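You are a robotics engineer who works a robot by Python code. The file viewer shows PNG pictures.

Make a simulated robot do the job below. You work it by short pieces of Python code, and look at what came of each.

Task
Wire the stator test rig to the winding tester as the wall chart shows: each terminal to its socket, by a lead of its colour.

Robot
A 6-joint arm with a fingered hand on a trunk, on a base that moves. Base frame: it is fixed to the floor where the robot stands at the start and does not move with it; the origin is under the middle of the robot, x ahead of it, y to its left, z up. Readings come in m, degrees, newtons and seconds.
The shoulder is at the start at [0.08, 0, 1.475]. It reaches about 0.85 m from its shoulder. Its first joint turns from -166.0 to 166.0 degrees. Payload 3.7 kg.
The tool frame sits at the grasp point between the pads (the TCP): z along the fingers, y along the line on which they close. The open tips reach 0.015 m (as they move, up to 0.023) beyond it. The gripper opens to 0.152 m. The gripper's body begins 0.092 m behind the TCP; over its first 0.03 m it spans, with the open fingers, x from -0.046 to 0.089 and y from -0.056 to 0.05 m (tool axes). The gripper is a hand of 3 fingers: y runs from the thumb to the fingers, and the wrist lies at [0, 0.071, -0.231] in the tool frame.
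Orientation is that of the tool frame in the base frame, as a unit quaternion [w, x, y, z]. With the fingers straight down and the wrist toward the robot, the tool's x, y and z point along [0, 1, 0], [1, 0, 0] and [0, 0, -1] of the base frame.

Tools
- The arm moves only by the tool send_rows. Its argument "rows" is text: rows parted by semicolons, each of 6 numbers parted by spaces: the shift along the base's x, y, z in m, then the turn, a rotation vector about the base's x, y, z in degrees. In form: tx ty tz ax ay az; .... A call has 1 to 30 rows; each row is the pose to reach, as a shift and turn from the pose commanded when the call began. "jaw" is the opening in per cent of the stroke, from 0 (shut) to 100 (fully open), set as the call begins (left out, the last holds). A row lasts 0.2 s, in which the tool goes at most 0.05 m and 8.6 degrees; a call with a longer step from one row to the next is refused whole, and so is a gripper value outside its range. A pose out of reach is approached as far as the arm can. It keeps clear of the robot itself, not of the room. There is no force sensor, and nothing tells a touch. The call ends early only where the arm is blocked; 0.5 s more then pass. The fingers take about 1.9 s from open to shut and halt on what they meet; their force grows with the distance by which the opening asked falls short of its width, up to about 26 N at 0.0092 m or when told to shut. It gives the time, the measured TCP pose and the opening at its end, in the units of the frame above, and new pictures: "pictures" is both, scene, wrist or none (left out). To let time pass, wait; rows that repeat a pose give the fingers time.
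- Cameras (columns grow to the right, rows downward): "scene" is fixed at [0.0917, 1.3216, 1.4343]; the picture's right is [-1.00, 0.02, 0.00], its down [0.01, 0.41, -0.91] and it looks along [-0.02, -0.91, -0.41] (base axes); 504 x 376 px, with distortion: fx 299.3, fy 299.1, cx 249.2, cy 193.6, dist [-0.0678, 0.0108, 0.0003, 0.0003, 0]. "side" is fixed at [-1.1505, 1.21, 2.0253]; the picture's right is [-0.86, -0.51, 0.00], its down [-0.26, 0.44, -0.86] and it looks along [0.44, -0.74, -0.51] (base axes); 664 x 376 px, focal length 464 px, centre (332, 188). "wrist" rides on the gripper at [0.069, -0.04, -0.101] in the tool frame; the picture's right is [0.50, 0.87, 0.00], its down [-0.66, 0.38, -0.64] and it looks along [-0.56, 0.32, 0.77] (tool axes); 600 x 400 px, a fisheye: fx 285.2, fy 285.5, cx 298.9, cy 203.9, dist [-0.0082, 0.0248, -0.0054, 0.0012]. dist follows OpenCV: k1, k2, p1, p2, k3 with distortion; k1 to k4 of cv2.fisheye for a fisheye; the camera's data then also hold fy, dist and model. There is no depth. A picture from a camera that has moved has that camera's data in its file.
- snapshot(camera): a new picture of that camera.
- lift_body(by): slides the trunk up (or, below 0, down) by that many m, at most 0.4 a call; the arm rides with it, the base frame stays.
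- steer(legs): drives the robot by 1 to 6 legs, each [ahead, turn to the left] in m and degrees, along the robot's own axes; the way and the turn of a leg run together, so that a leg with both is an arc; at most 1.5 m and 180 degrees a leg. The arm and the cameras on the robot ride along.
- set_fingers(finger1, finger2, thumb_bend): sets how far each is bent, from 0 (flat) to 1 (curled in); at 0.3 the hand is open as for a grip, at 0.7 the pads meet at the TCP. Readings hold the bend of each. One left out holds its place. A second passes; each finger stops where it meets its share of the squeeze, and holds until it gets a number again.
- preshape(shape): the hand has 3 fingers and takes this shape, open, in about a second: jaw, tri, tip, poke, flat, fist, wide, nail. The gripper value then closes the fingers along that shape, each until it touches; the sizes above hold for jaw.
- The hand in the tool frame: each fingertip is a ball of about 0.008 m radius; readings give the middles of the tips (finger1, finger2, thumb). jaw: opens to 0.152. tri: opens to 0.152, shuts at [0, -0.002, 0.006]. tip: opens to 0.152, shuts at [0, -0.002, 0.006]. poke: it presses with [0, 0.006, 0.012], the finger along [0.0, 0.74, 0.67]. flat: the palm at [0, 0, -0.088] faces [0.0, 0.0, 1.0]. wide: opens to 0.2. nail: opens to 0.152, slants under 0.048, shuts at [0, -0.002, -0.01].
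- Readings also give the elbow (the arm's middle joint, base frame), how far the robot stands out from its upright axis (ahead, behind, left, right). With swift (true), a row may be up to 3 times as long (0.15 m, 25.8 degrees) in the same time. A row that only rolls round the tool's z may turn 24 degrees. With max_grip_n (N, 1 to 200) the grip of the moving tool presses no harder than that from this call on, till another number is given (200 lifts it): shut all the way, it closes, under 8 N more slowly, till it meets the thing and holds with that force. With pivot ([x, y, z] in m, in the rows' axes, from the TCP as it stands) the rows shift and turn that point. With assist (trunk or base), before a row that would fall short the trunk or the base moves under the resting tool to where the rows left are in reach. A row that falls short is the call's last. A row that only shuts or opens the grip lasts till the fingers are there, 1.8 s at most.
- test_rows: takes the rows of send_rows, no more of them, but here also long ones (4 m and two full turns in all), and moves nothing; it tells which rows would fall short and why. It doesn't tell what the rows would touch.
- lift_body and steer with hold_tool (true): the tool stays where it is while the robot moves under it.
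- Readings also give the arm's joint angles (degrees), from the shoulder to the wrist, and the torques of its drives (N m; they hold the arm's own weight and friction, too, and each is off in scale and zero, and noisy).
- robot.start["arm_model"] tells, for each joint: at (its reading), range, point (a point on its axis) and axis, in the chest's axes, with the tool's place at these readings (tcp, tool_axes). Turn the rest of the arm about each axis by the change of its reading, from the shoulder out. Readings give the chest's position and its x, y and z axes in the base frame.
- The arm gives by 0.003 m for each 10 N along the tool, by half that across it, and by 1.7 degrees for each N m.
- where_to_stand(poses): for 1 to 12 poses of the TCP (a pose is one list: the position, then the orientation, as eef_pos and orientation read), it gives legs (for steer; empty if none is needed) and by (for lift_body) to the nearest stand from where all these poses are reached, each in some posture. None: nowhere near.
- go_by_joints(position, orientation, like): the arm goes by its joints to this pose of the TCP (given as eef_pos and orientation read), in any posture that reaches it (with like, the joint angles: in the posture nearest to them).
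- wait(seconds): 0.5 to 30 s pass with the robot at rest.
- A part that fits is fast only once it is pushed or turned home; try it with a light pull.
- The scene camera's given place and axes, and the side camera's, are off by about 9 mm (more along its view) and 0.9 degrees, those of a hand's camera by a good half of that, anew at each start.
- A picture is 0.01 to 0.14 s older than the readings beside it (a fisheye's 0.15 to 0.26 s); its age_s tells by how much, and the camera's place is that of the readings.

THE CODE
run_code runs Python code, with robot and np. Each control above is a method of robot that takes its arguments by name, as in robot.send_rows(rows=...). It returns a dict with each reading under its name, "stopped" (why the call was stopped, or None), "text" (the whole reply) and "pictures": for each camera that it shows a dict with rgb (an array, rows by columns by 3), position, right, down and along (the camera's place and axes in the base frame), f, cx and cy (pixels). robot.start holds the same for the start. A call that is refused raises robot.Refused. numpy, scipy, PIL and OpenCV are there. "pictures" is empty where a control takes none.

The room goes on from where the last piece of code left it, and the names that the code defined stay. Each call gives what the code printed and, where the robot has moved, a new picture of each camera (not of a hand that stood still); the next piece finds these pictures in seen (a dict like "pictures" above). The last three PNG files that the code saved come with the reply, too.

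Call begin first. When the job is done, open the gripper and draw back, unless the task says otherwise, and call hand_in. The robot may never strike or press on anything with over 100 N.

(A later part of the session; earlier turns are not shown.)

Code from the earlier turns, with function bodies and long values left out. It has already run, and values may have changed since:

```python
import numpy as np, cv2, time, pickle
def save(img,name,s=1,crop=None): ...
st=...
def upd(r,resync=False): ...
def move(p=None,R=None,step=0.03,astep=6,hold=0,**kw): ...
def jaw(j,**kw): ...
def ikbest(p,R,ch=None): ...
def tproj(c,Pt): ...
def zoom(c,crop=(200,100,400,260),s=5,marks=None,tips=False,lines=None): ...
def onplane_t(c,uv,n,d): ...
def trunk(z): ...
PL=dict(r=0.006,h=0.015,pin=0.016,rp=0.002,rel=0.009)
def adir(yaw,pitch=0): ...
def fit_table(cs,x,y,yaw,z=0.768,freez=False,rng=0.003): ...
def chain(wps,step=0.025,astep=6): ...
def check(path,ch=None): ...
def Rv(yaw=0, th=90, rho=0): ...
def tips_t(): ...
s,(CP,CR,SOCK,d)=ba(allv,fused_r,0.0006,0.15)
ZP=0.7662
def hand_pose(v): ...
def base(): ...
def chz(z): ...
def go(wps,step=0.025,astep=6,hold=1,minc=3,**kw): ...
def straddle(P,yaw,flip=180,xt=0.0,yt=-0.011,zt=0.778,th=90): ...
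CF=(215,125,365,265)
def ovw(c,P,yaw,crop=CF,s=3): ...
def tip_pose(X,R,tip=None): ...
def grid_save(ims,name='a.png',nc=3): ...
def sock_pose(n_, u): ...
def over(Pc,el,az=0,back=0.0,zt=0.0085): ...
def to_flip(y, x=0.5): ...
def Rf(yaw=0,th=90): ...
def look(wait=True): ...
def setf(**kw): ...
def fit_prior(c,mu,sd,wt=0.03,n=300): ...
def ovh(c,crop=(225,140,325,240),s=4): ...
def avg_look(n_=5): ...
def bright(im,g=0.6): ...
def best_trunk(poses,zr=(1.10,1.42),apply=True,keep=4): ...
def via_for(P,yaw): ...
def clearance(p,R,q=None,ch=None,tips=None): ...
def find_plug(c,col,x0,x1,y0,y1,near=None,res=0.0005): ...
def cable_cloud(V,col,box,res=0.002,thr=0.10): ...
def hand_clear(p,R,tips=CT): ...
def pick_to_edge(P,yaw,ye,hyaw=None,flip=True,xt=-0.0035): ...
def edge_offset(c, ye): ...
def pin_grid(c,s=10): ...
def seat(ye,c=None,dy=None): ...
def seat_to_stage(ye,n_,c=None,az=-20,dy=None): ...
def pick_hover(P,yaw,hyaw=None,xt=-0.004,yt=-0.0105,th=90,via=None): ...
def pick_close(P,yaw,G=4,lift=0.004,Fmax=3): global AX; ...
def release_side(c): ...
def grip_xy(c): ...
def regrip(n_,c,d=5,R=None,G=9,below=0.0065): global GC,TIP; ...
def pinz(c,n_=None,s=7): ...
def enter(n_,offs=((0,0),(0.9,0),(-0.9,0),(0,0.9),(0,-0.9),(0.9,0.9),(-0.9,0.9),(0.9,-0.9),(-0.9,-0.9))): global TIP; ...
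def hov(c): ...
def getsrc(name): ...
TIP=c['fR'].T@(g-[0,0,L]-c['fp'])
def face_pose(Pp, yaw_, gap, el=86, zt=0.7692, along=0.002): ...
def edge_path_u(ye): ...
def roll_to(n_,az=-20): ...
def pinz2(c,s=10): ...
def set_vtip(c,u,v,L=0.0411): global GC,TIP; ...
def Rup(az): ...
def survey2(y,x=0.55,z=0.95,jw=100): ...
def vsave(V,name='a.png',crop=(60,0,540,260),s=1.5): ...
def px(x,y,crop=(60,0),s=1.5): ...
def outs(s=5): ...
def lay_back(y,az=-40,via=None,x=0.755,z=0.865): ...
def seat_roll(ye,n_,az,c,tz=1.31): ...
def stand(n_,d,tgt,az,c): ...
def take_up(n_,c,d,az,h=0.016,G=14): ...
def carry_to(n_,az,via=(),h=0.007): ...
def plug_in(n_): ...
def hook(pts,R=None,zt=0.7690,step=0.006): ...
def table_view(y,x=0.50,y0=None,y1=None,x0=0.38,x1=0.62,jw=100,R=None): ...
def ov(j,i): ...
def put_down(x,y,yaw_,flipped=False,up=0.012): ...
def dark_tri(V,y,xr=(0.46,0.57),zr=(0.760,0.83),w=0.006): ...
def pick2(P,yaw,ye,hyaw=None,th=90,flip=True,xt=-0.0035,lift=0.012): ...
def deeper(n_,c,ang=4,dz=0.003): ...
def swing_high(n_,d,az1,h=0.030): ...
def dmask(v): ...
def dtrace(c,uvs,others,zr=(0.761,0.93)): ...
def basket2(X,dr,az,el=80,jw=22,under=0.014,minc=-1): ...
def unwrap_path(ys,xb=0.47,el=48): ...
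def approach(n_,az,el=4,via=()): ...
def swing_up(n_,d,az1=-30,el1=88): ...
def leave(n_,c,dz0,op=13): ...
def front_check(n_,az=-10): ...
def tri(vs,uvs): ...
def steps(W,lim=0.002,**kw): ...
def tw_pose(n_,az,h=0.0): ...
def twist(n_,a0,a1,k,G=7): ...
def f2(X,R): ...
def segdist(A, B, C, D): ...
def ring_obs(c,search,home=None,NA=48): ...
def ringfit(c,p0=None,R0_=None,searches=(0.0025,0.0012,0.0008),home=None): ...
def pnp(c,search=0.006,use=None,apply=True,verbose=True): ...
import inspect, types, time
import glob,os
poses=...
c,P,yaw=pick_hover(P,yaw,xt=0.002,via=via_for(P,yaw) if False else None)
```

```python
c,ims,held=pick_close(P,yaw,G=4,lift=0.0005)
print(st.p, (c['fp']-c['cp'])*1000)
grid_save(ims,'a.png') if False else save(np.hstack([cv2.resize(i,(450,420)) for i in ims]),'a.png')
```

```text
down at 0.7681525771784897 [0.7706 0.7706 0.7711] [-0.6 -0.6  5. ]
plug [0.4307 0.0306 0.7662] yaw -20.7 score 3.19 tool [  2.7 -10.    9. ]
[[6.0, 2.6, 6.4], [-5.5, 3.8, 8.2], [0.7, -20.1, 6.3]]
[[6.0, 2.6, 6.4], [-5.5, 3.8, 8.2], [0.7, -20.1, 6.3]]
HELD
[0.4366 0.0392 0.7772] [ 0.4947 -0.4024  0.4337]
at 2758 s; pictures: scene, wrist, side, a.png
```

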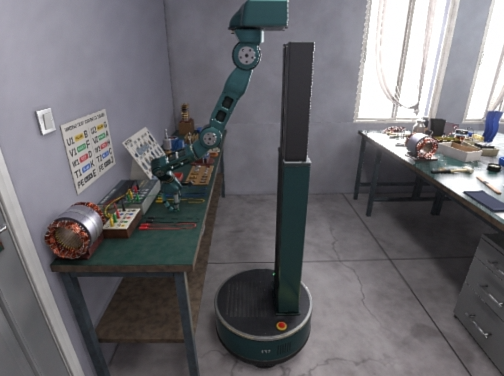

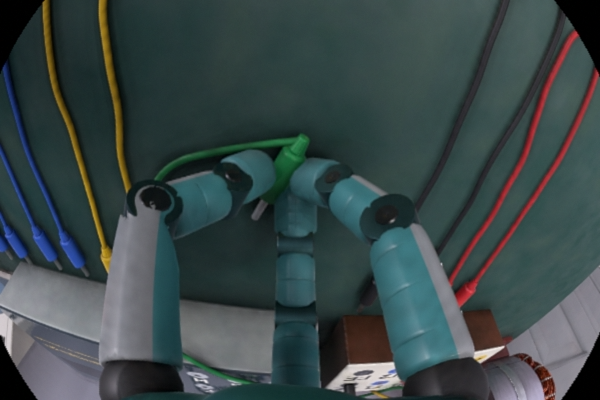

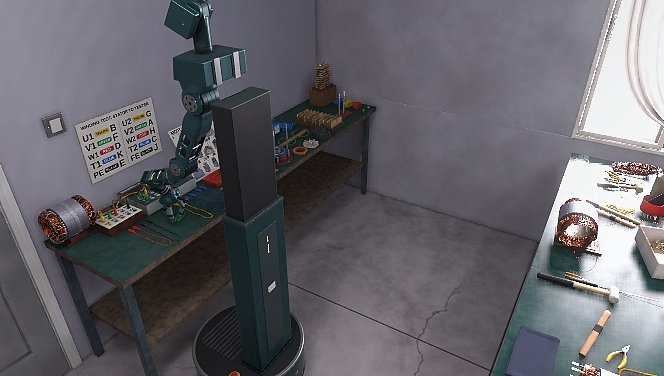

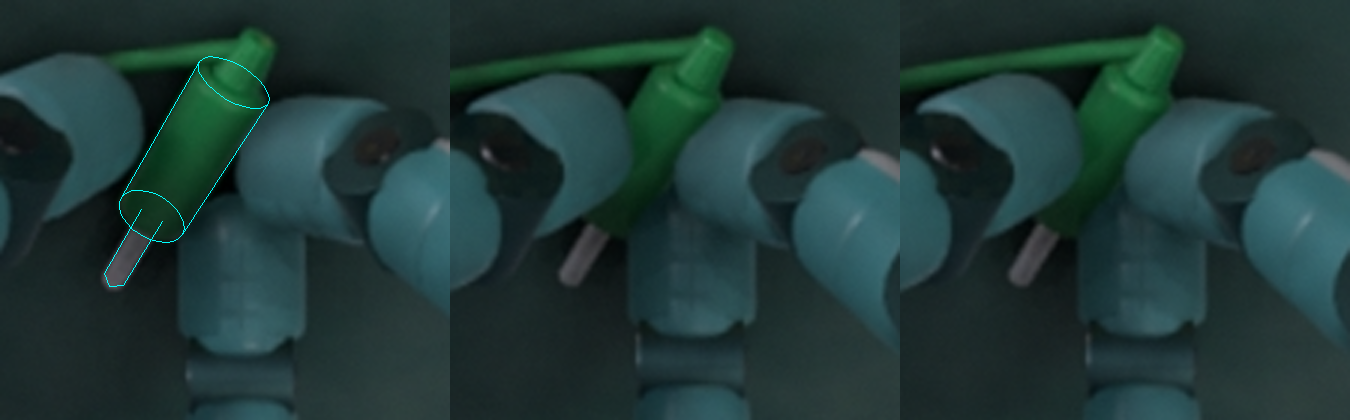

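```python
z0=st.p[2]+0.001
Pt=st.R.T@(np.array([0.4307,0.0306,0.7665])-st.p)
def held_pose(x,y,yw,z=None):
    R=Rf(yw,90); p=np.array([x,y,0])-R@Pt; p[2]=z0 if z is None else z; return p,R
rel0=np.array([0.410,0.038])
W=[]
for yw,dx,dy in ((0,0.003,0.0),(25,0.008,0),(50,0.014,0),(75,0.02,0.002),(90,0.03,0.008)):
    a=adir(yw)[:2]; X=rel0+[dx,dy]+a*0.023; W.append(held_pose(X[0],X[1],yw))
print(check(chain(W)))
go(W,step=0.008,astep=5,minc=-3)
c=look(); print(tips_t())
```

```text
(-4, 350)
Traceback (most recent call last):
  File "code337", line 10, in <module>
    go(W,step=0.008,astep=5,minc=-3)
    ~~^^^^^^^^^^^^^^^^^^^^^^^^^^^^^^
RuntimeError: path margin -4 jump 350
at 2758 s; pictures: none, as the robot has not moved
```

```python
for tz in (1.38,1.42,1.45,1.48):
    print(tz,[(round(ikbest(p,R,chz(tz))[1])) for p,R in W])
for p,R in W: print(ikbest(p,R))
print(st.r['joint angles'] if 'joint angles' in st.r else list(st.r.keys()))
print([(j['range']) for j in robot.start['arm_model']['joints']] if 'joints' in robot.start['arm_model'] else robot.start['arm_model'].keys())
```

```text
1.38 [23, 37, 43, 11, -4]
1.42 [30, 44, 49, 13, -3]
1.45 [37, 50, 54, 16, -3]
1.48 [38, 50, 59, 20, -2]
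(array([ -5.5423,  14.669 ,   0.    ,  56.8721, -40.6935, -79.1655, -74.1538]), 35.834511931986654)
(array([ -6.5853,   8.3084,   0.    ,  65.9475, -41.7828, -65.9494, -94.0062]), 49.05061837976284)
(array([  -4.7548,    2.8178,    0.    ,   72.9704,  -35.5021,  -50.6715, -118.8704]), 53.129590460362266)
(array([  -0.0965,   -0.8467,    0.    ,   77.2463,  -15.2161,  -38.3254, -156.6167]), 15.383279921556408)
(array([  2.8129,  -0.6525,   0.    ,  77.028 ,   3.51  , -36.4761, 174.6944]), -2.6943619378374706)
[-3.0, 20.2, 0.0, 48.2, -35.7, -87.7, -58.2]
dict_keys(['at', 'range', 'point', 'axis', 'slides', 'tcp', 'tool_axes'])
at 2758 s; pictures: none, as the robot has not moved
```

```python
go(W[:4],step=0.008,astep=5,minc=-3)
c=look(); print(tips_t())
```

```text
[[6.0, 2.6, 6.4], [-5.5, 3.8, 8.2], [0.7, -20.1, 6.3]]
at 2763 s; pictures: scene, wrist, side
```

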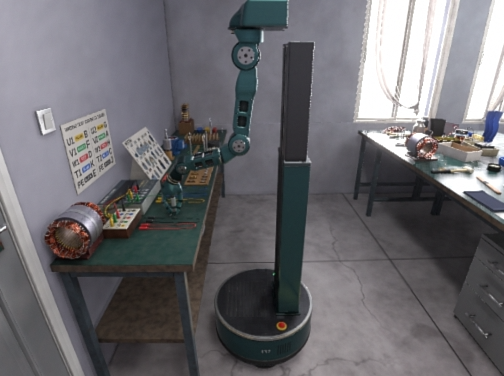

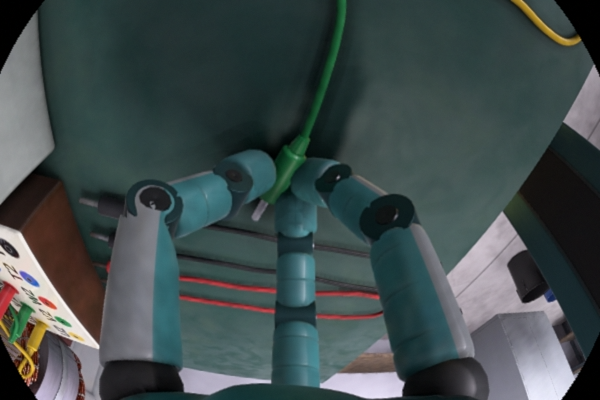

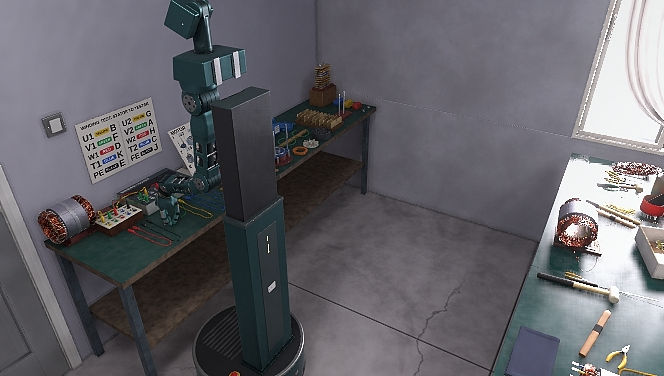

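```python
go([held_pose(0.465,0.066,62),held_pose(0.49,0.062,50)],step=0.008,astep=5,minc=-3)
move(st.p+[0,0,-0.002],hold=1)
setf(finger1=0.69,finger2=0.69,thumb_bend=0.605)
move(st.p+[0,0,0.012],step=0.004,hold=1)
c=look(); pnp(c)
P,yaw,s_=fit_table([c],0.49,0.062,50,z=ZP); print(P,yaw,s_)
save(ovw(c,P,yaw),'a.png')
import dis
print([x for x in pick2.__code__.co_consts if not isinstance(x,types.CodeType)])
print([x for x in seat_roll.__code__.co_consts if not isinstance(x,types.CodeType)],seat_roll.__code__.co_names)
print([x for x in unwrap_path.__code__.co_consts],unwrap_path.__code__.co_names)
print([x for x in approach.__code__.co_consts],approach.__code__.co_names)
```

```text
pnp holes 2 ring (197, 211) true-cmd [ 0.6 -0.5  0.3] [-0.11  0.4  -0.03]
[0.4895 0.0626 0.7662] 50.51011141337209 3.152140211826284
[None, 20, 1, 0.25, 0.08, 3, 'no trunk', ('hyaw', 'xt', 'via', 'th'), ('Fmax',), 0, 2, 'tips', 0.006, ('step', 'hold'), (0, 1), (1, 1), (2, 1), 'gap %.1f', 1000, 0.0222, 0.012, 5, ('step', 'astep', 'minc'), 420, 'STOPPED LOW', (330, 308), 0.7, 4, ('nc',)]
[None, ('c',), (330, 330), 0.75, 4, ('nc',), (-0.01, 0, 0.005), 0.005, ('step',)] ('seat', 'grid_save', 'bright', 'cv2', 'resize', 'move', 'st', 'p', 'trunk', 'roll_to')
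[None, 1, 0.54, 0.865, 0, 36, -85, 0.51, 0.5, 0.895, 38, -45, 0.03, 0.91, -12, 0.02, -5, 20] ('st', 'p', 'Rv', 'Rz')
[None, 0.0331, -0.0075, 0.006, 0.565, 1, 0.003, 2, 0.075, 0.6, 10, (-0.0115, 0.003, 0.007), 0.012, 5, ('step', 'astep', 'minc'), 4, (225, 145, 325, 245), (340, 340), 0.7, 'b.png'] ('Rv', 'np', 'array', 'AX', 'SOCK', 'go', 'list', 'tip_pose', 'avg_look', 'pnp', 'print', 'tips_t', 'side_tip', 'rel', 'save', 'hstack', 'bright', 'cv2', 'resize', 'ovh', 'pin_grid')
at 2768 s; pictures: scene, wrist, side, a.png
```

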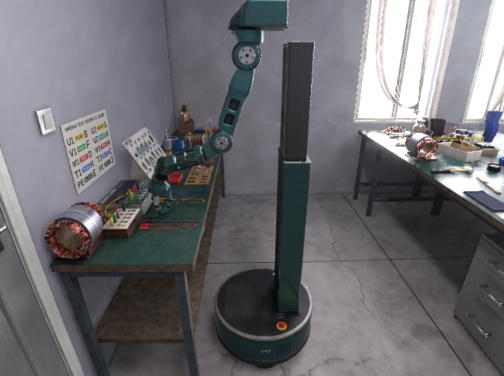

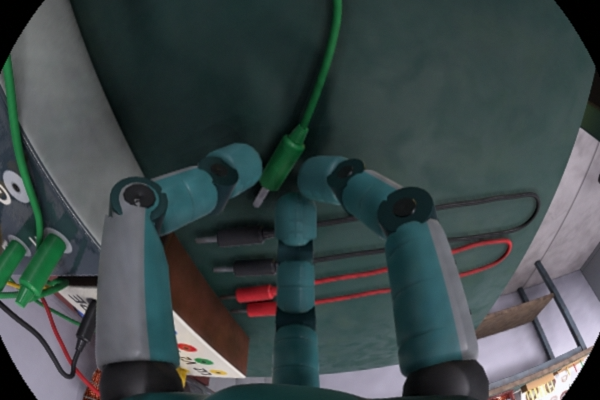

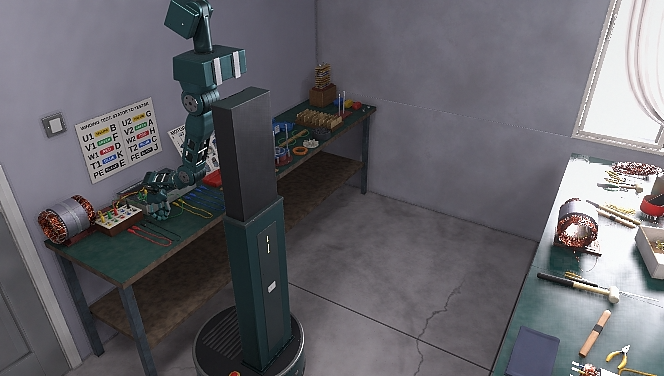

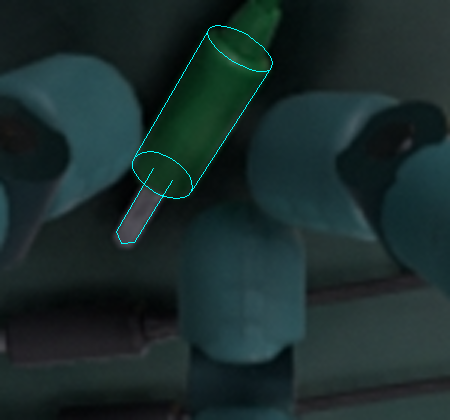

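```python
c,held=pick2(P,yaw,0.14,xt=-0.005,flip=False)
print(held,AX)
```

```text
trunk 1.41 margin 43 (now 1.45: 47)
plug [0.49   0.0628 0.7662] yaw 50.5 score 2.91
clearance at surface (11.7, 'dist2', 'table')
down at 0.7671693763212338 [0.7688 0.7692 0.7688] [-0.8  1.2  4.7]
plug [0.4889 0.0606 0.7662] yaw 50.8 score 3.41 tool [ -3.4 -11.1   8.2]
[[5.7, 3.6, 7.1], [-6.3, 4.4, 7.3], [-0.2, -20.1, 5.2]]
[[5.7, 3.6, 7.1], [-6.3, 4.4, 7.3], [-0.2, -20.1, 5.2]]
HELD
[[5.7, 3.6, 7.1], [-6.3, 4.4, 7.3], [-0.2, -20.1, 5.2]]
gap 24.1
[[5.7, 3.6, 7.1], [-6.3, 4.4, 7.3], [-0.2, -20.1, 5.2]] [-8.8 25.7]
True -0.0033555363475483496
at 2791 s; pictures: scene, wrist, side, a.png
```

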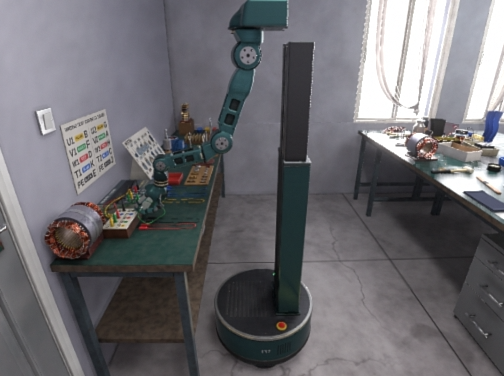

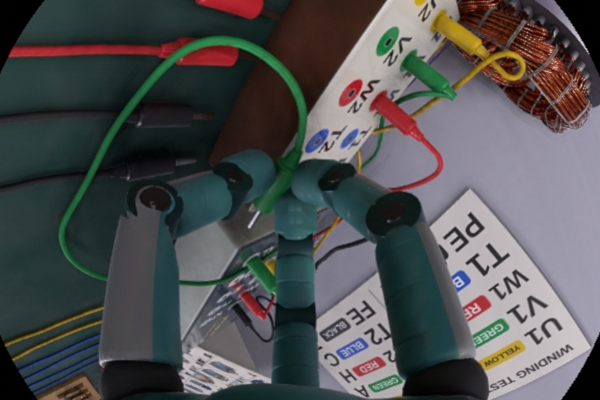

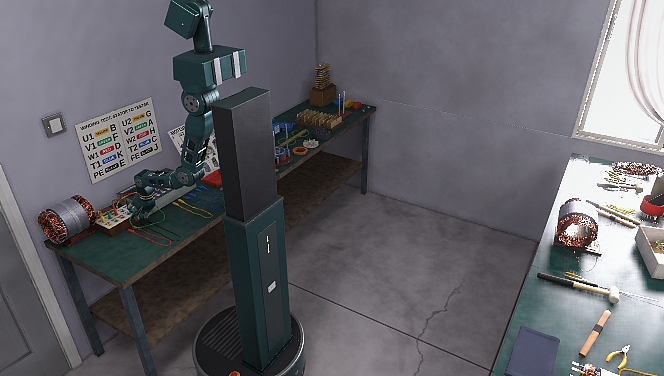

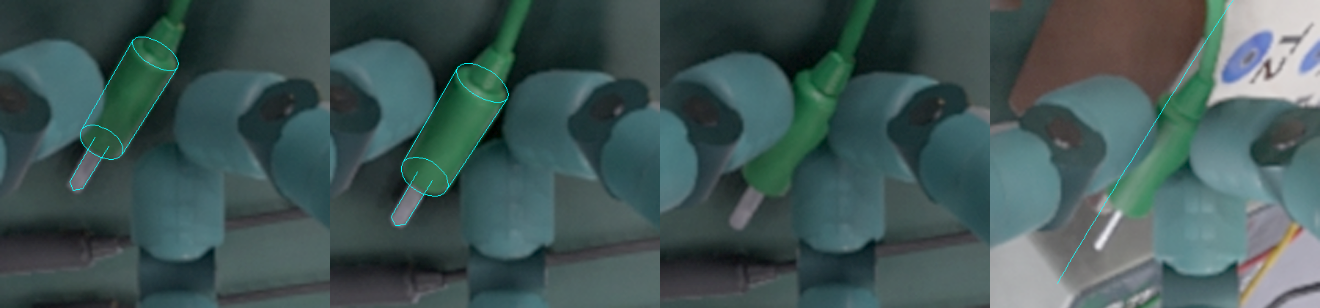

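```python
c,ims,ok=seat(0.14,c=c)
save(np.hstack([bright(cv2.resize(i,(330,330)),0.75) for i in ims]),'a.png')
if ok:
    move(st.p+[-0.01,0,0.005],step=0.005); trunk(1.31)
    W=unwrap_path(0.11); print([(np.round(p,3)) for p,R in W], check(chain(W)))
    go(W,step=0.02,astep=6)
    c=look(); print(tips_t())
```

```text
edge offset -0.8 rel -0.5
contact at 8.2 Ft [ 0.5  0.5 -4.2] [[5.7, 3.6, 7.1], [-5.7, 4.5, 6.8], [-0.8, -18.7, 6.7]]
[[5.7, 3.0, 7.2], [-4.7, 3.3, 7.9], [-0.1, -17.7, 5.2]]
SEAT DOUBTFUL
at 2800 s; pictures: scene, wrist, side, a.png
```

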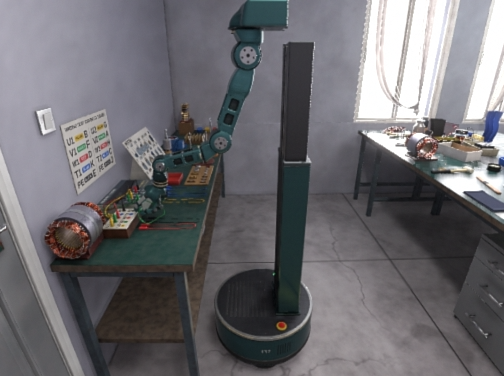

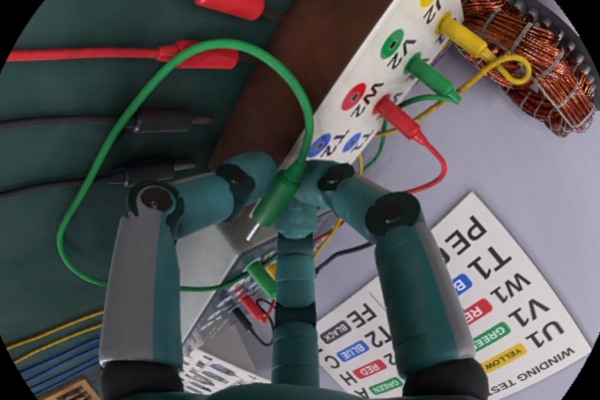

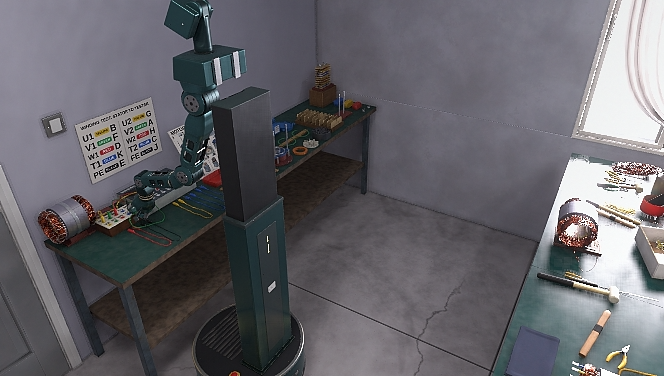

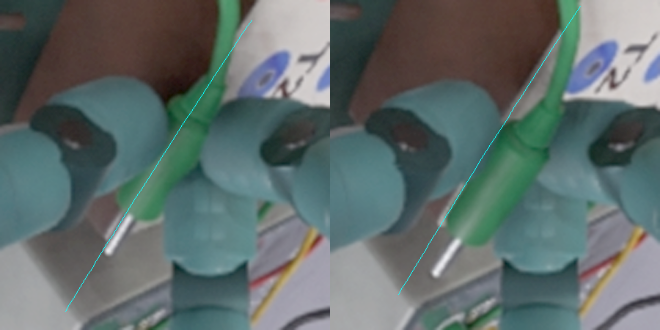

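```python
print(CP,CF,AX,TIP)
for n in ['side_tip','ovh','pin_grid','fit_hand','hand_pose','tip_pose','tray','onplane_t','px','zoom','tipw','rel','roll_to','seat_to_stage']:
    r=getsrc(n); print(r[1] if r else (n,None))
c=avg_look(3)
print(tips_t(), st.r['bend'])
save(bright(cv2.resize(c['rgb'][130:270,220:360],(840,840),interpolation=cv2.INTER_CUBIC),0.7),'b.png')
```

```text
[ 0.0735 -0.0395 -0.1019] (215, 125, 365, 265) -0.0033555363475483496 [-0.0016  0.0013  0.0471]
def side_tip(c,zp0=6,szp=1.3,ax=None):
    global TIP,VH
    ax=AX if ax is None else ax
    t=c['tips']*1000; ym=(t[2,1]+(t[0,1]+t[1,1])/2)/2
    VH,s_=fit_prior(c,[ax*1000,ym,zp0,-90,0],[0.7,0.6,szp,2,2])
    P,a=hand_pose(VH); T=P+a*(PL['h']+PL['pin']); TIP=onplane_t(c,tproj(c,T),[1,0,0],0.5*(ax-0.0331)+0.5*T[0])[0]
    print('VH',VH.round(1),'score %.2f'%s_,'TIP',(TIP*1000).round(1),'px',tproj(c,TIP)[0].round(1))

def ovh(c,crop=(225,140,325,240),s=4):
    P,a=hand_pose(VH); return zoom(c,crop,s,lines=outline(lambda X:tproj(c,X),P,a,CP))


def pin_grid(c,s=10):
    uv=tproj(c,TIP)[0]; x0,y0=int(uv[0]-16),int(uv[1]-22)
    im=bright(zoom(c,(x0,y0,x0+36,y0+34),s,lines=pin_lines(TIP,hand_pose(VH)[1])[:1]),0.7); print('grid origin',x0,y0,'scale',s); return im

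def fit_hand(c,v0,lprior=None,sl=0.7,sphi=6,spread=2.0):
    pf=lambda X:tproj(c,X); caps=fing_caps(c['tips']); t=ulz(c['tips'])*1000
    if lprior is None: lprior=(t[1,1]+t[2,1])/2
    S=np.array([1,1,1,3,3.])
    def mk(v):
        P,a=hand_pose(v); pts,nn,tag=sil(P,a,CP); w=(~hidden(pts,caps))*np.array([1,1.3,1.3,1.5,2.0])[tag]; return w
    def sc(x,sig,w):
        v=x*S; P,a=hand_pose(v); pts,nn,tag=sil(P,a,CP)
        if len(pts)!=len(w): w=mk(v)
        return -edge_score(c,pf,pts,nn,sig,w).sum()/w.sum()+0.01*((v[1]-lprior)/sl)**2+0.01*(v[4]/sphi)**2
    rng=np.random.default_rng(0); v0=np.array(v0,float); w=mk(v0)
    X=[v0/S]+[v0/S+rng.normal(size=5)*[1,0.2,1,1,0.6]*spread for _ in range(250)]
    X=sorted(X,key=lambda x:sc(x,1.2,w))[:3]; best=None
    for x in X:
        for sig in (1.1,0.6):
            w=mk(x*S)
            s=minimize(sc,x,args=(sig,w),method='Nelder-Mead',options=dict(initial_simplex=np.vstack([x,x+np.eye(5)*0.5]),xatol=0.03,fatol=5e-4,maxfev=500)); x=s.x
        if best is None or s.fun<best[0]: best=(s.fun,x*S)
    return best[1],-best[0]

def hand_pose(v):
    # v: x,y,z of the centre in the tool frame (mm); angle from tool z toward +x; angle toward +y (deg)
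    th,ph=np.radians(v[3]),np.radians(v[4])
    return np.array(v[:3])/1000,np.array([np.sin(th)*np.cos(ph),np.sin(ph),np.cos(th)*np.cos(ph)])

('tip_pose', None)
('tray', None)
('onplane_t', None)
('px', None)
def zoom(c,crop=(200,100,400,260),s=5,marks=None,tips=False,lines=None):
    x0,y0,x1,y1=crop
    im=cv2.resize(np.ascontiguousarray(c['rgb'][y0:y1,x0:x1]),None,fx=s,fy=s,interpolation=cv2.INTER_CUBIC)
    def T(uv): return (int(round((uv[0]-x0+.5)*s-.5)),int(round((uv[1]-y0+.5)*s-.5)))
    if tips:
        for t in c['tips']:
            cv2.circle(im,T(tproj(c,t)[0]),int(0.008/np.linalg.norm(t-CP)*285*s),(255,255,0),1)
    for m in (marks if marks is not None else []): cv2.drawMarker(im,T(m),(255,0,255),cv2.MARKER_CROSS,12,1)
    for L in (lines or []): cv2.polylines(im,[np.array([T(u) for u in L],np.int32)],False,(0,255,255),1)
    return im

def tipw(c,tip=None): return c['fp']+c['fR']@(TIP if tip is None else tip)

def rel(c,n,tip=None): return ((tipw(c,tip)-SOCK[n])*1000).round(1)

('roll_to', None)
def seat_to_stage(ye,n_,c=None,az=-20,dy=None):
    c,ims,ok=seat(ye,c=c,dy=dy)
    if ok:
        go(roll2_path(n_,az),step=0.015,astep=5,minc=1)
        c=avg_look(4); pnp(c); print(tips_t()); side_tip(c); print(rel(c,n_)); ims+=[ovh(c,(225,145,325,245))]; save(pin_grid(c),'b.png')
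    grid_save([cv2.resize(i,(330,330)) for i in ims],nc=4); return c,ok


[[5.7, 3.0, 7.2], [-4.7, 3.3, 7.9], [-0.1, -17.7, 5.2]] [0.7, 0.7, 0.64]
at 2801 s; pictures: scene, wrist, side, b.png
```

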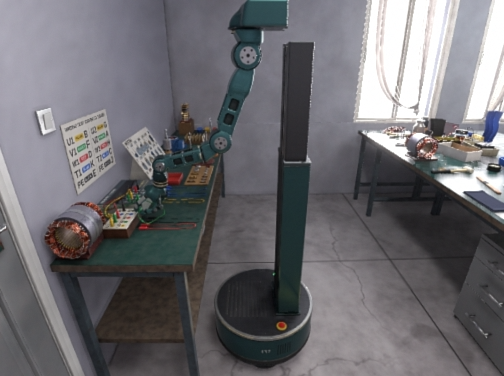

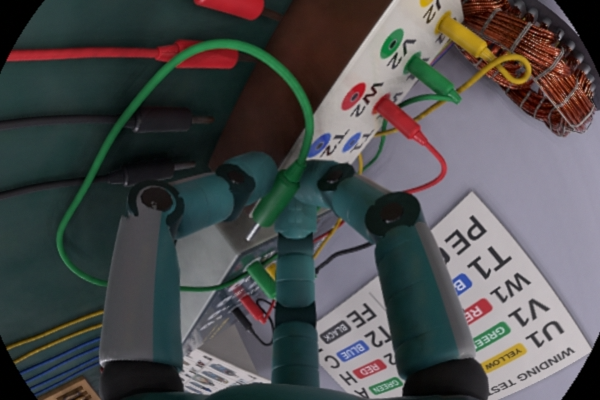

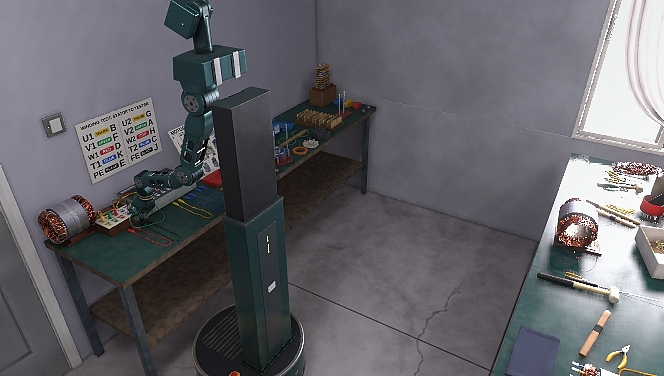

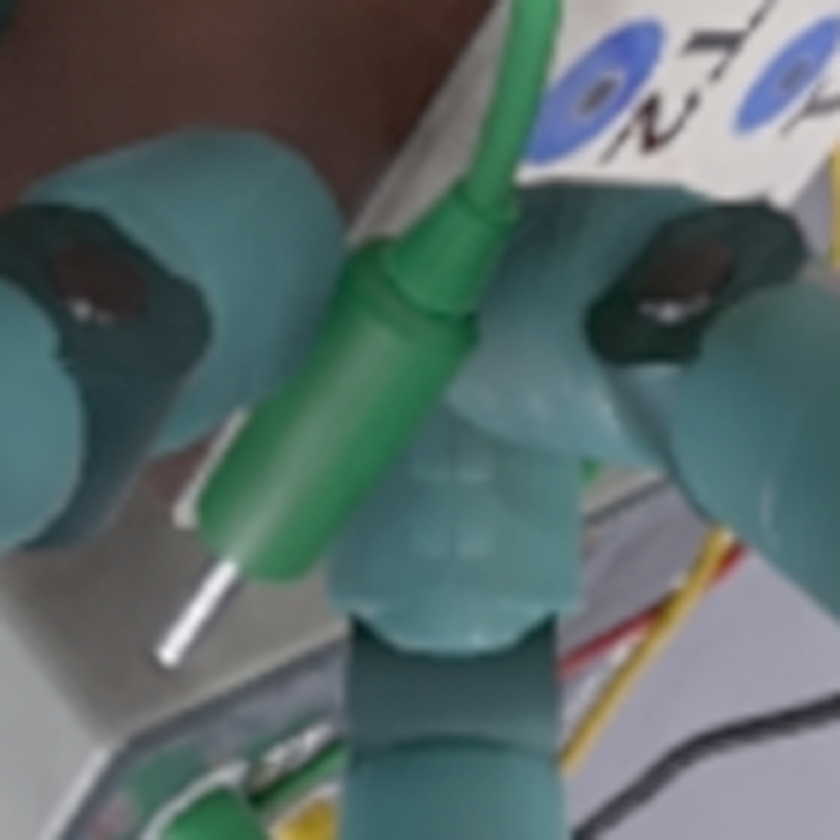

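```python
for x in (-0.034,-0.036,-0.038): print(x,(onplane_t(c,[247.0,239.5],[1,0,0],x)[0]*1000).round(1))
for z0 in (2,0,-2):
    v,s_=fit_prior(c,[AX*1000,-7,z0,-90,0],[1.0,1.5,2.5,4,4]); print(v.round(1),s_)
VH=v; save(bright(ovh(c,(220,140,340,260),6),0.7),'b.png')
```

```text
-0.034 [-34.   -8.8  -2.1]
-0.036 [-36.   -8.2  -0.2]
-0.038 [-38.   -7.6   1.6]
[ -4.7  -6.6   1.5 -88.   -0. ] 2.6557119361311754
[ -4.3  -7.6   0.4 -86.1  -1. ] 2.5277091307037343
[ -3.9  -6.9   0.3 -87.2   0.2] 2.602338684142915
at 2801 s; pictures: b.png
```

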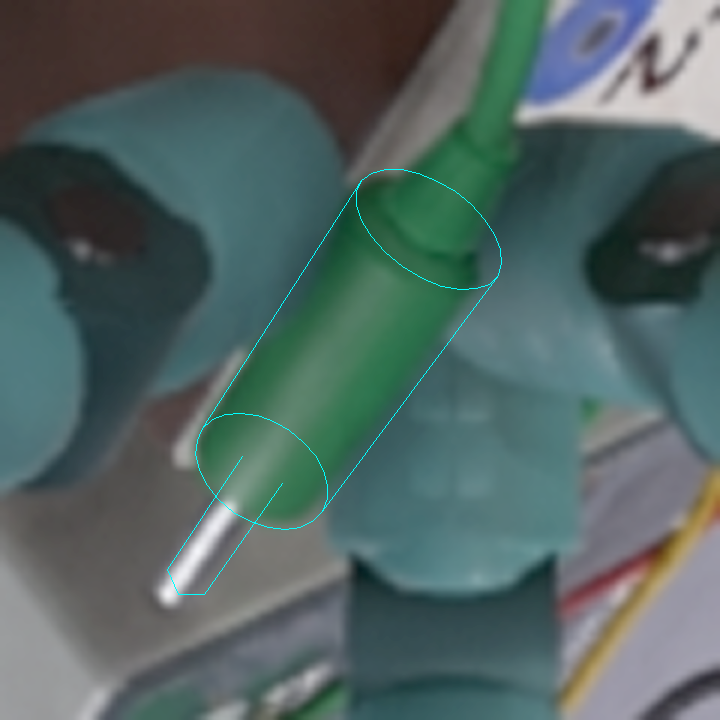

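```python
upd(robot.wait(seconds=5)); c2=avg_look(2); print(tips_t())
save(np.hstack([bright(zoom(x,(220,140,340,260),4),0.7) for x in (c,c2)]),'b.png')
```

```text
[[5.7, 3.0, 7.2], [-4.7, 3.3, 7.9], [-0.1, -17.7, 5.2]]
at 2806 s; pictures: scene, wrist, side, b.png
```

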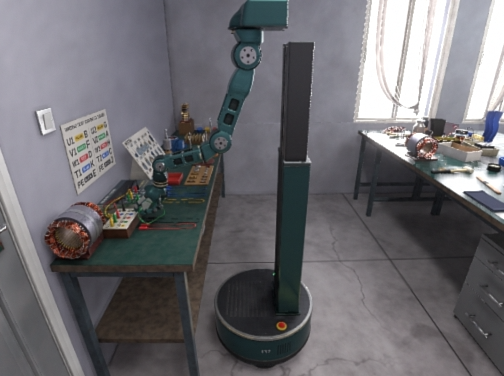

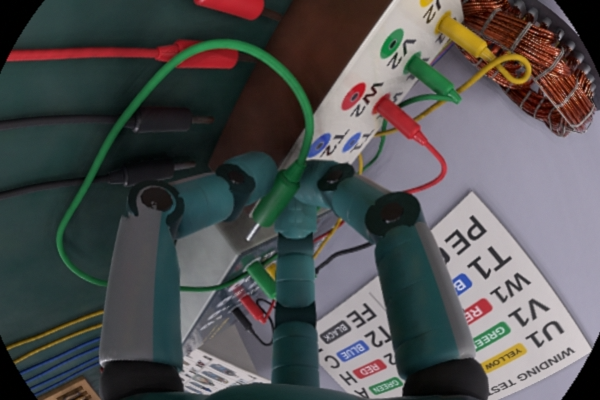

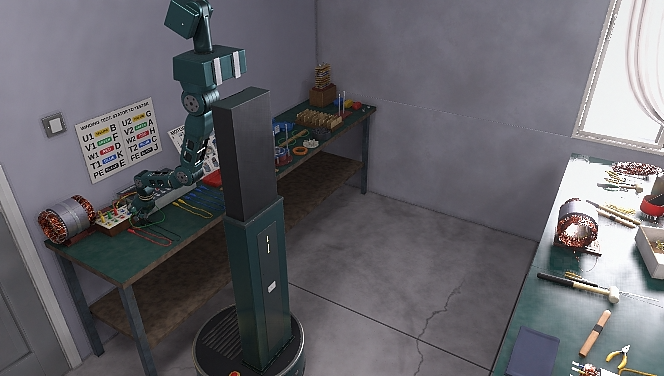

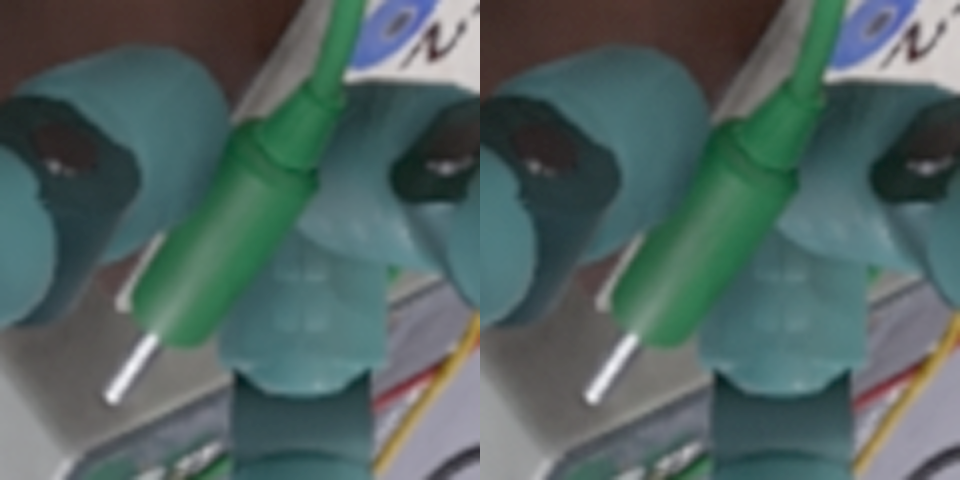

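```python
move(st.p+[-0.01,0,0.005],step=0.005); trunk(1.31)
W=unwrap_path(0.11); print([(None if p is None else np.round(p,3)) for p,R in W], check(chain(W)))
go(W,step=0.02,astep=6)
c=look(); print(tips_t())
```

```text
[array([0.54 , 0.145, 0.865]), array([0.51 , 0.127, 0.895]), array([0.47, 0.14, 0.91]), array([0.5 , 0.13, 0.91])] (13, 13)
[[5.7, 3.0, 7.2], [-4.7, 3.3, 7.9], [-0.1, -17.4, 5.3]]
at 2816 s; pictures: scene, wrist, side
```

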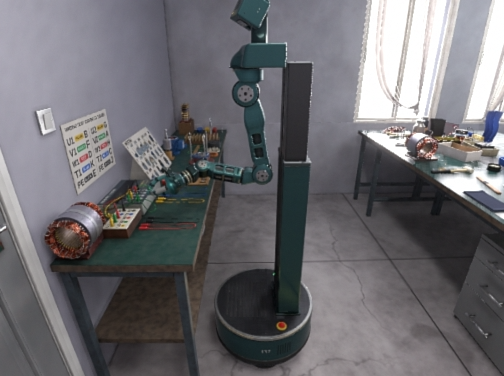

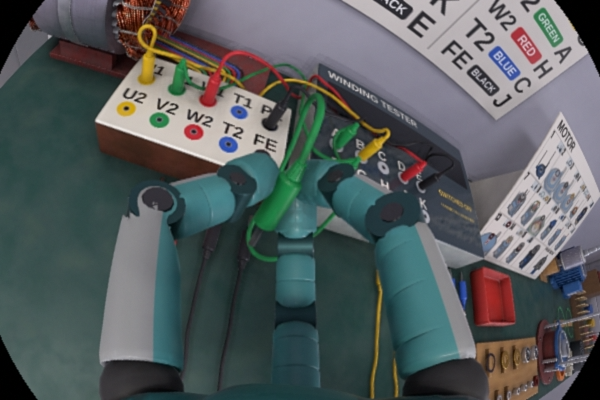

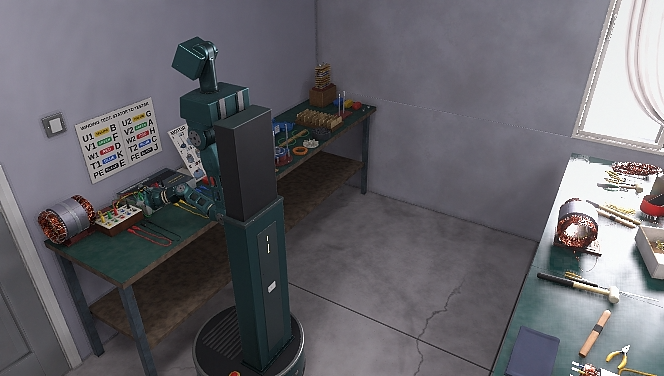

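```python
c=avg_look(2); pnp(c)
save(bright(zoom(c,(200,60,420,300),4),0.7),'a.png')
s=seen['scene']['rgb']; d_=seen['side']['rgb']
save(np.hstack([bright(cv2.resize(s[155:245,100:200],None,fx=7,fy=7,interpolation=cv2.INTER_CUBIC),0.7),bright(cv2.resize(d_[165:255,95:195],None,fx=7,fy=7,interpolation=cv2.INTER_CUBIC),0.7)]),'b.png')
```

```text
pnp holes 6 ring (418, 437) true-cmd [ 1.4 -1.   0.8] [ 0.31  0.12 -0.02]
at 2816 s; pictures: scene, wrist, side, a.png, b.png
```

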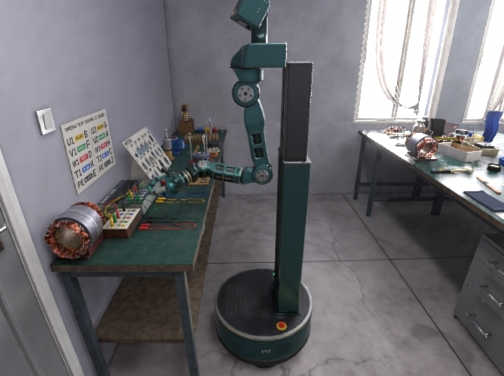

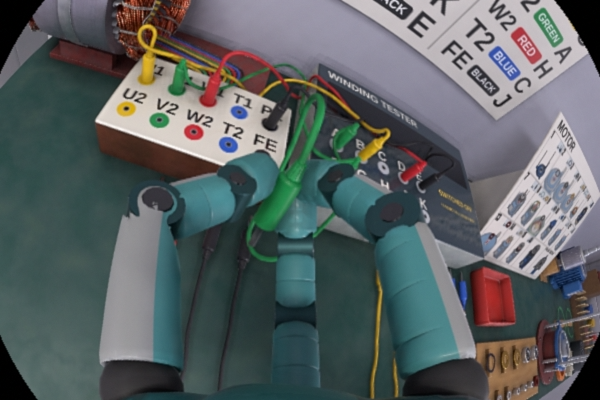

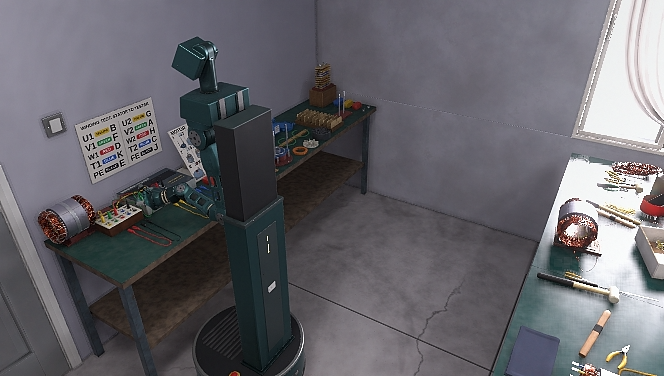

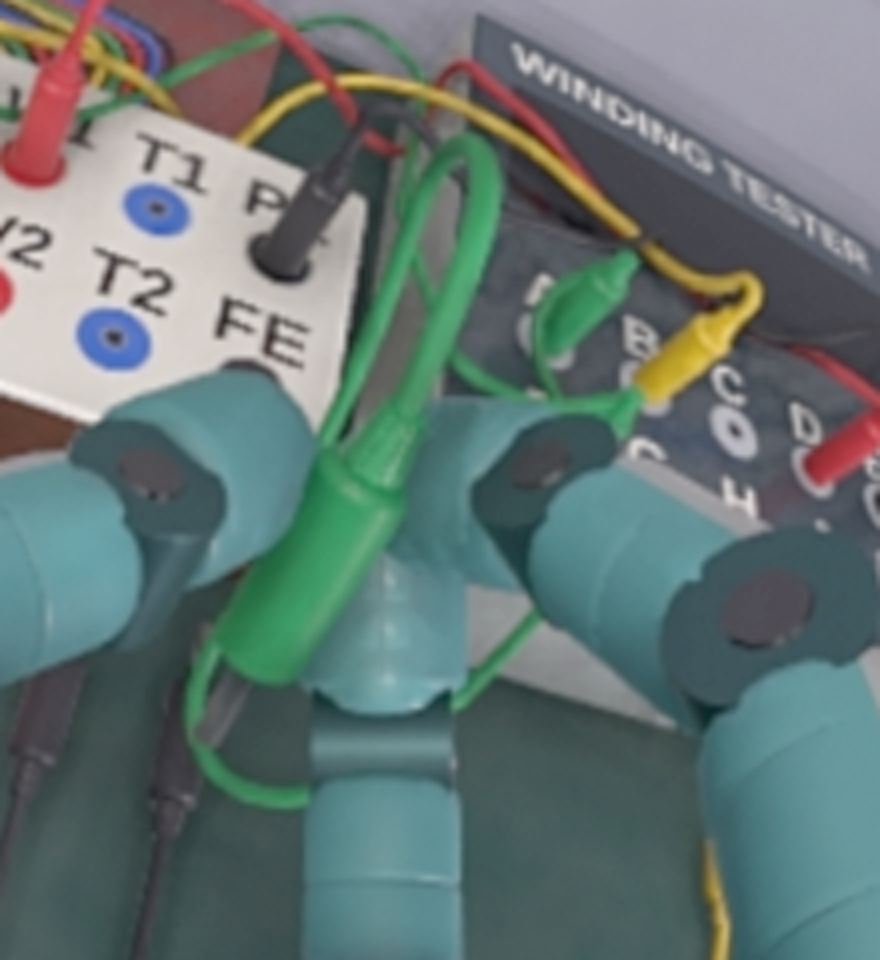

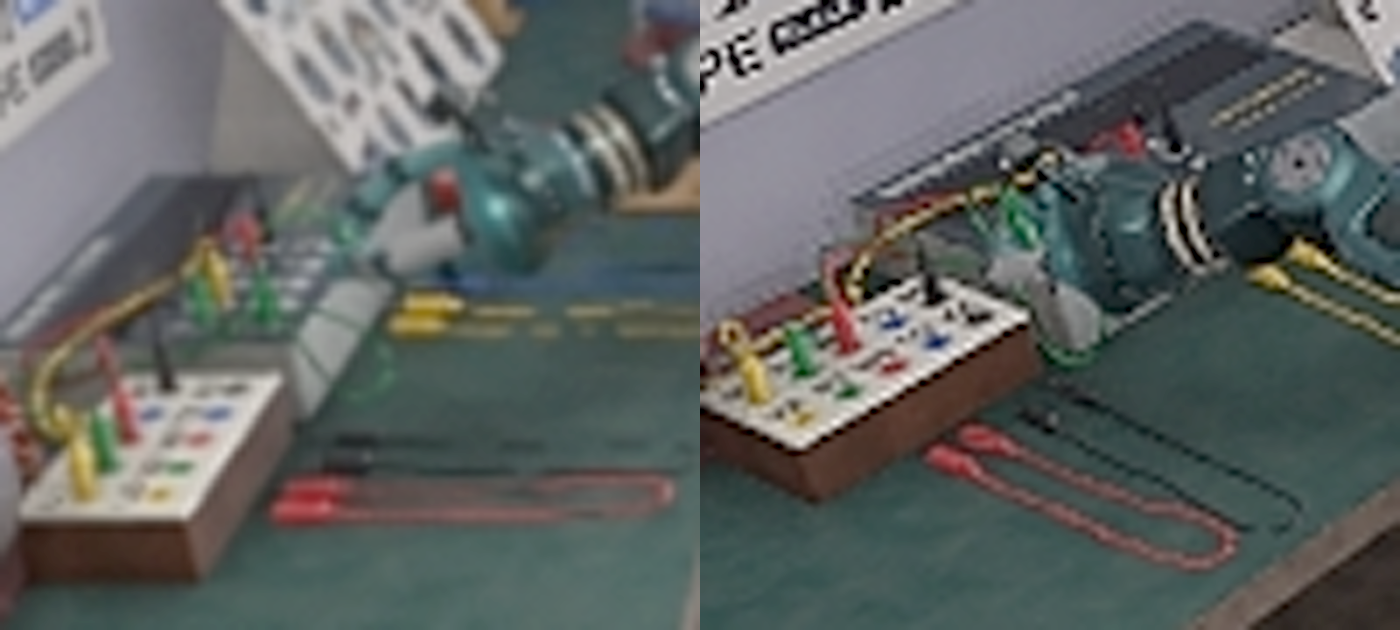

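```python
TIP=np.array([-0.0365,-0.0078,0.0005])
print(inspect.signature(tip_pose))
for az in (-5,-12,-20,-28):
    for n_ in ('V2','FE'):
        R=Rv(az,4); p=SOCK[n_]+[0,0,-0.006]-R@TIP
        q,m=ikbest(p,R); print(n_,az,round(m),clearance(p,R,q),hand_clear(p,R,np.array(c['tips'])))
import dis
dis.dis(stand)
```

```text
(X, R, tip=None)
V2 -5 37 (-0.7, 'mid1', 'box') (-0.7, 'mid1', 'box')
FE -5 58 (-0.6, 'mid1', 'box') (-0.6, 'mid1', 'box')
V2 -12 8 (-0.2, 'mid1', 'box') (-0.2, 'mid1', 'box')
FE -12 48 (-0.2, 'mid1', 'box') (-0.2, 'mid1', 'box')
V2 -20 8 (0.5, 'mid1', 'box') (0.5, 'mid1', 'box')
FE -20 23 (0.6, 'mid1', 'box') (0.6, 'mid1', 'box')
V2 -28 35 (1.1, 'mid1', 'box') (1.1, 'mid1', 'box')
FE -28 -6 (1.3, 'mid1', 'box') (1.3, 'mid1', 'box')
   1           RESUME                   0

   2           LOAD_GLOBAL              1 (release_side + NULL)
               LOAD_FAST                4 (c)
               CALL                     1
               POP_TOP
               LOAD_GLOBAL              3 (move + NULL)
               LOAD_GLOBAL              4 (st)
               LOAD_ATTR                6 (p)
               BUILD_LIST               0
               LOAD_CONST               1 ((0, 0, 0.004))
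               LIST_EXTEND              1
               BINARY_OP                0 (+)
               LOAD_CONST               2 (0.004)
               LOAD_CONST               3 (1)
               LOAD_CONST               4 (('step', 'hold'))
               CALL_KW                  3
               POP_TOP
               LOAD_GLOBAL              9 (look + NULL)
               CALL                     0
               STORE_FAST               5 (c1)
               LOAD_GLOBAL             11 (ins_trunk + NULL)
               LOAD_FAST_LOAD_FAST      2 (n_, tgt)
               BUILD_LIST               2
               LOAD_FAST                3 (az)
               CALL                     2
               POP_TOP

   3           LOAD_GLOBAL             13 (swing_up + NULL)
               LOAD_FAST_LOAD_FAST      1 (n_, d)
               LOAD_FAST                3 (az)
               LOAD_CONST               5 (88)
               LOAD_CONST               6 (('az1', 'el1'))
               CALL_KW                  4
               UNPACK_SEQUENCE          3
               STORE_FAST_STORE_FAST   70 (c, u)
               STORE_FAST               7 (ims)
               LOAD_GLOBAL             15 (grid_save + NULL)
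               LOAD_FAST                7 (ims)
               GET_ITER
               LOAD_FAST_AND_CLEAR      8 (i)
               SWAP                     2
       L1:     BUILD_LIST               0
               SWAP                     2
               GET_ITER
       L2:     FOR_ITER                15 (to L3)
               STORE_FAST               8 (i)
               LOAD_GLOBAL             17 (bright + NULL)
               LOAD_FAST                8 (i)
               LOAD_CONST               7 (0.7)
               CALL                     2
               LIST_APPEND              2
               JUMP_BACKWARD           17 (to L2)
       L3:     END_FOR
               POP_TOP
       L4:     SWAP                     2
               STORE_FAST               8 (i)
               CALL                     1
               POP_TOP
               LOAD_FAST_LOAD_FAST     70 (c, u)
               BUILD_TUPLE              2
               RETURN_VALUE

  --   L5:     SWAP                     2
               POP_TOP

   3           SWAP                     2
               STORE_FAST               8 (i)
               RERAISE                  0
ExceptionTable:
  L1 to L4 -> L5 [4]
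at 2816 s; pictures: none, as the robot has not moved
```

```python
print(getsrc('ins_trunk')[1]); print(getsrc('go_best')[1])
for az,el in ((-5,4),(-5,7),(-8,7),(-3,7)):
    R=Rv(az,el); p=SOCK['V2']+[0,0,-0.006]-R@TIP; q,m=ikbest(p,R); print(az,el,round(m),hand_clear(p,R,np.array(c['tips'])))
Pc,a=sock_pose('V2',(6,0,0))
for tz in (1.22,1.26,1.31,1.36):
    print(tz,[round(ikbest(*over(Pc,e,a0,0.01),chz(tz))[1]) for e,a0 in ((4,-5),(12,-10),(25,0),(45,0),(68,-15),(88,-30))],[round(ikbest(*over(Pc,e,a0,0.01),chz(tz))[1]) for e,a0 in ((12,-20),(25,-20),(45,-20),(68,-30))])
```

```text
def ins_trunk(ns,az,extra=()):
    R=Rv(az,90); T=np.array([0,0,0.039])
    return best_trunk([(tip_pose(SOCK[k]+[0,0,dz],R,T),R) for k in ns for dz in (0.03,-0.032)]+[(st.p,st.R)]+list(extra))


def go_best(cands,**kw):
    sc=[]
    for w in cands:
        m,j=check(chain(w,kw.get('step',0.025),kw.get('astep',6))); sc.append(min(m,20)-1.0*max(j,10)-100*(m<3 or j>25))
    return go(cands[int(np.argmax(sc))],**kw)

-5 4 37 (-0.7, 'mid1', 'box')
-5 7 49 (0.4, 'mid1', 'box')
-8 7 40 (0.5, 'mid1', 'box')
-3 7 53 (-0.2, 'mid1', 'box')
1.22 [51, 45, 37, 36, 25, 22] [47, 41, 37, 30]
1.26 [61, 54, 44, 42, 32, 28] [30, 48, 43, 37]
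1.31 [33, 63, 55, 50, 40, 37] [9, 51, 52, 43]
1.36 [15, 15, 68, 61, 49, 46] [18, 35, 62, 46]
at 2816 s; pictures: none, as the robot has not moved
```

```python
trunk(1.28)
go([([0.52,0.21,0.90],Rv(-5,14))],step=0.02)
c=approach('V2',-6,el=6)
```

```text
pnp holes 5 ring (191, 209) true-cmd [ 1.1 -0.6 -0.1] [-0.63 -0.1  -0.11]
[[5.7, 3.0, 7.2], [-4.7, 3.3, 7.9], [-0.1, -17.4, 5.3]]
VH [ -3.5  -7.3   4.8 -92.2  -2.7] score 1.73 TIP [-36.5  -8.9   3.5] px [246.4 234.6]
[-12.6   3.6   7. ]
grid origin 230 212 scale 10
at 2822 s; pictures: scene, wrist, side, b.png
```

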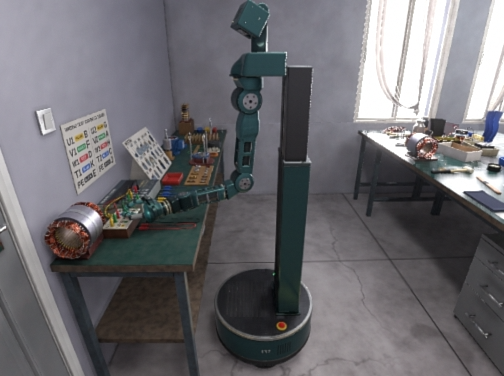

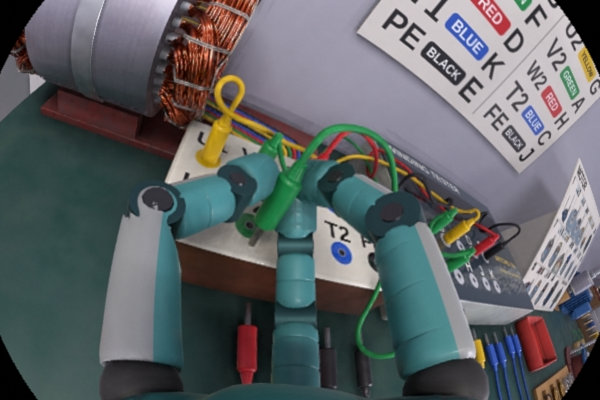

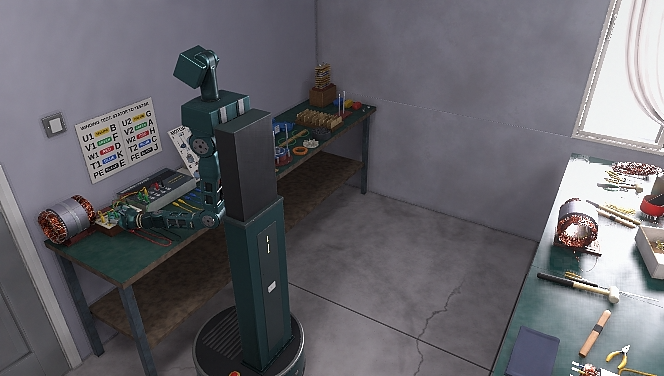

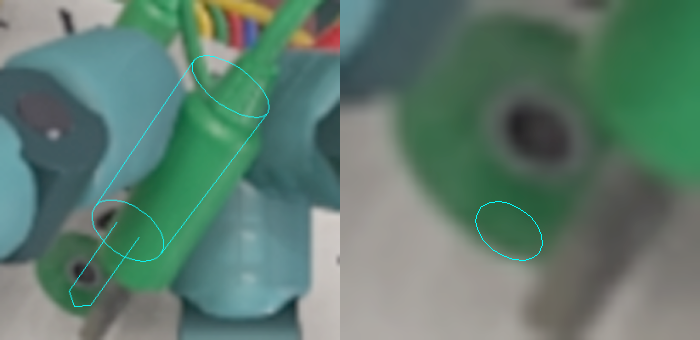

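```python
ims=[]
for z0 in (0,-3):
    v,s_=fit_prior(c,[AX*1000,-7,z0,-90,0],[1.5,1.0,2.5,5,4]); print(v.round(1),s_)
    VH=v; P_,a_=hand_pose(VH); T=P_+a_*(PL['h']+PL['pin']); print(T*1000,tproj(c,T))
    ims.append(bright(ovh(c,(230,150,330,260),6),0.7))
ims.append(bright(zoom(c,(230,150,330,260),6),0.7))
save(np.hstack(ims),'b.png')
```

```text
[ -3.9  -6.4  -0.9 -90.4   1.4] 2.4502491445763814
[-36.9864  -5.5682  -1.0643] [[250.6412 243.4501]]
[ -3.1  -6.6  -1.7 -90.2   1.4] 2.42262861877658
[-36.1536  -5.8058  -1.7948] [[250.6791 243.4207]]
at 2822 s; pictures: b.png
```

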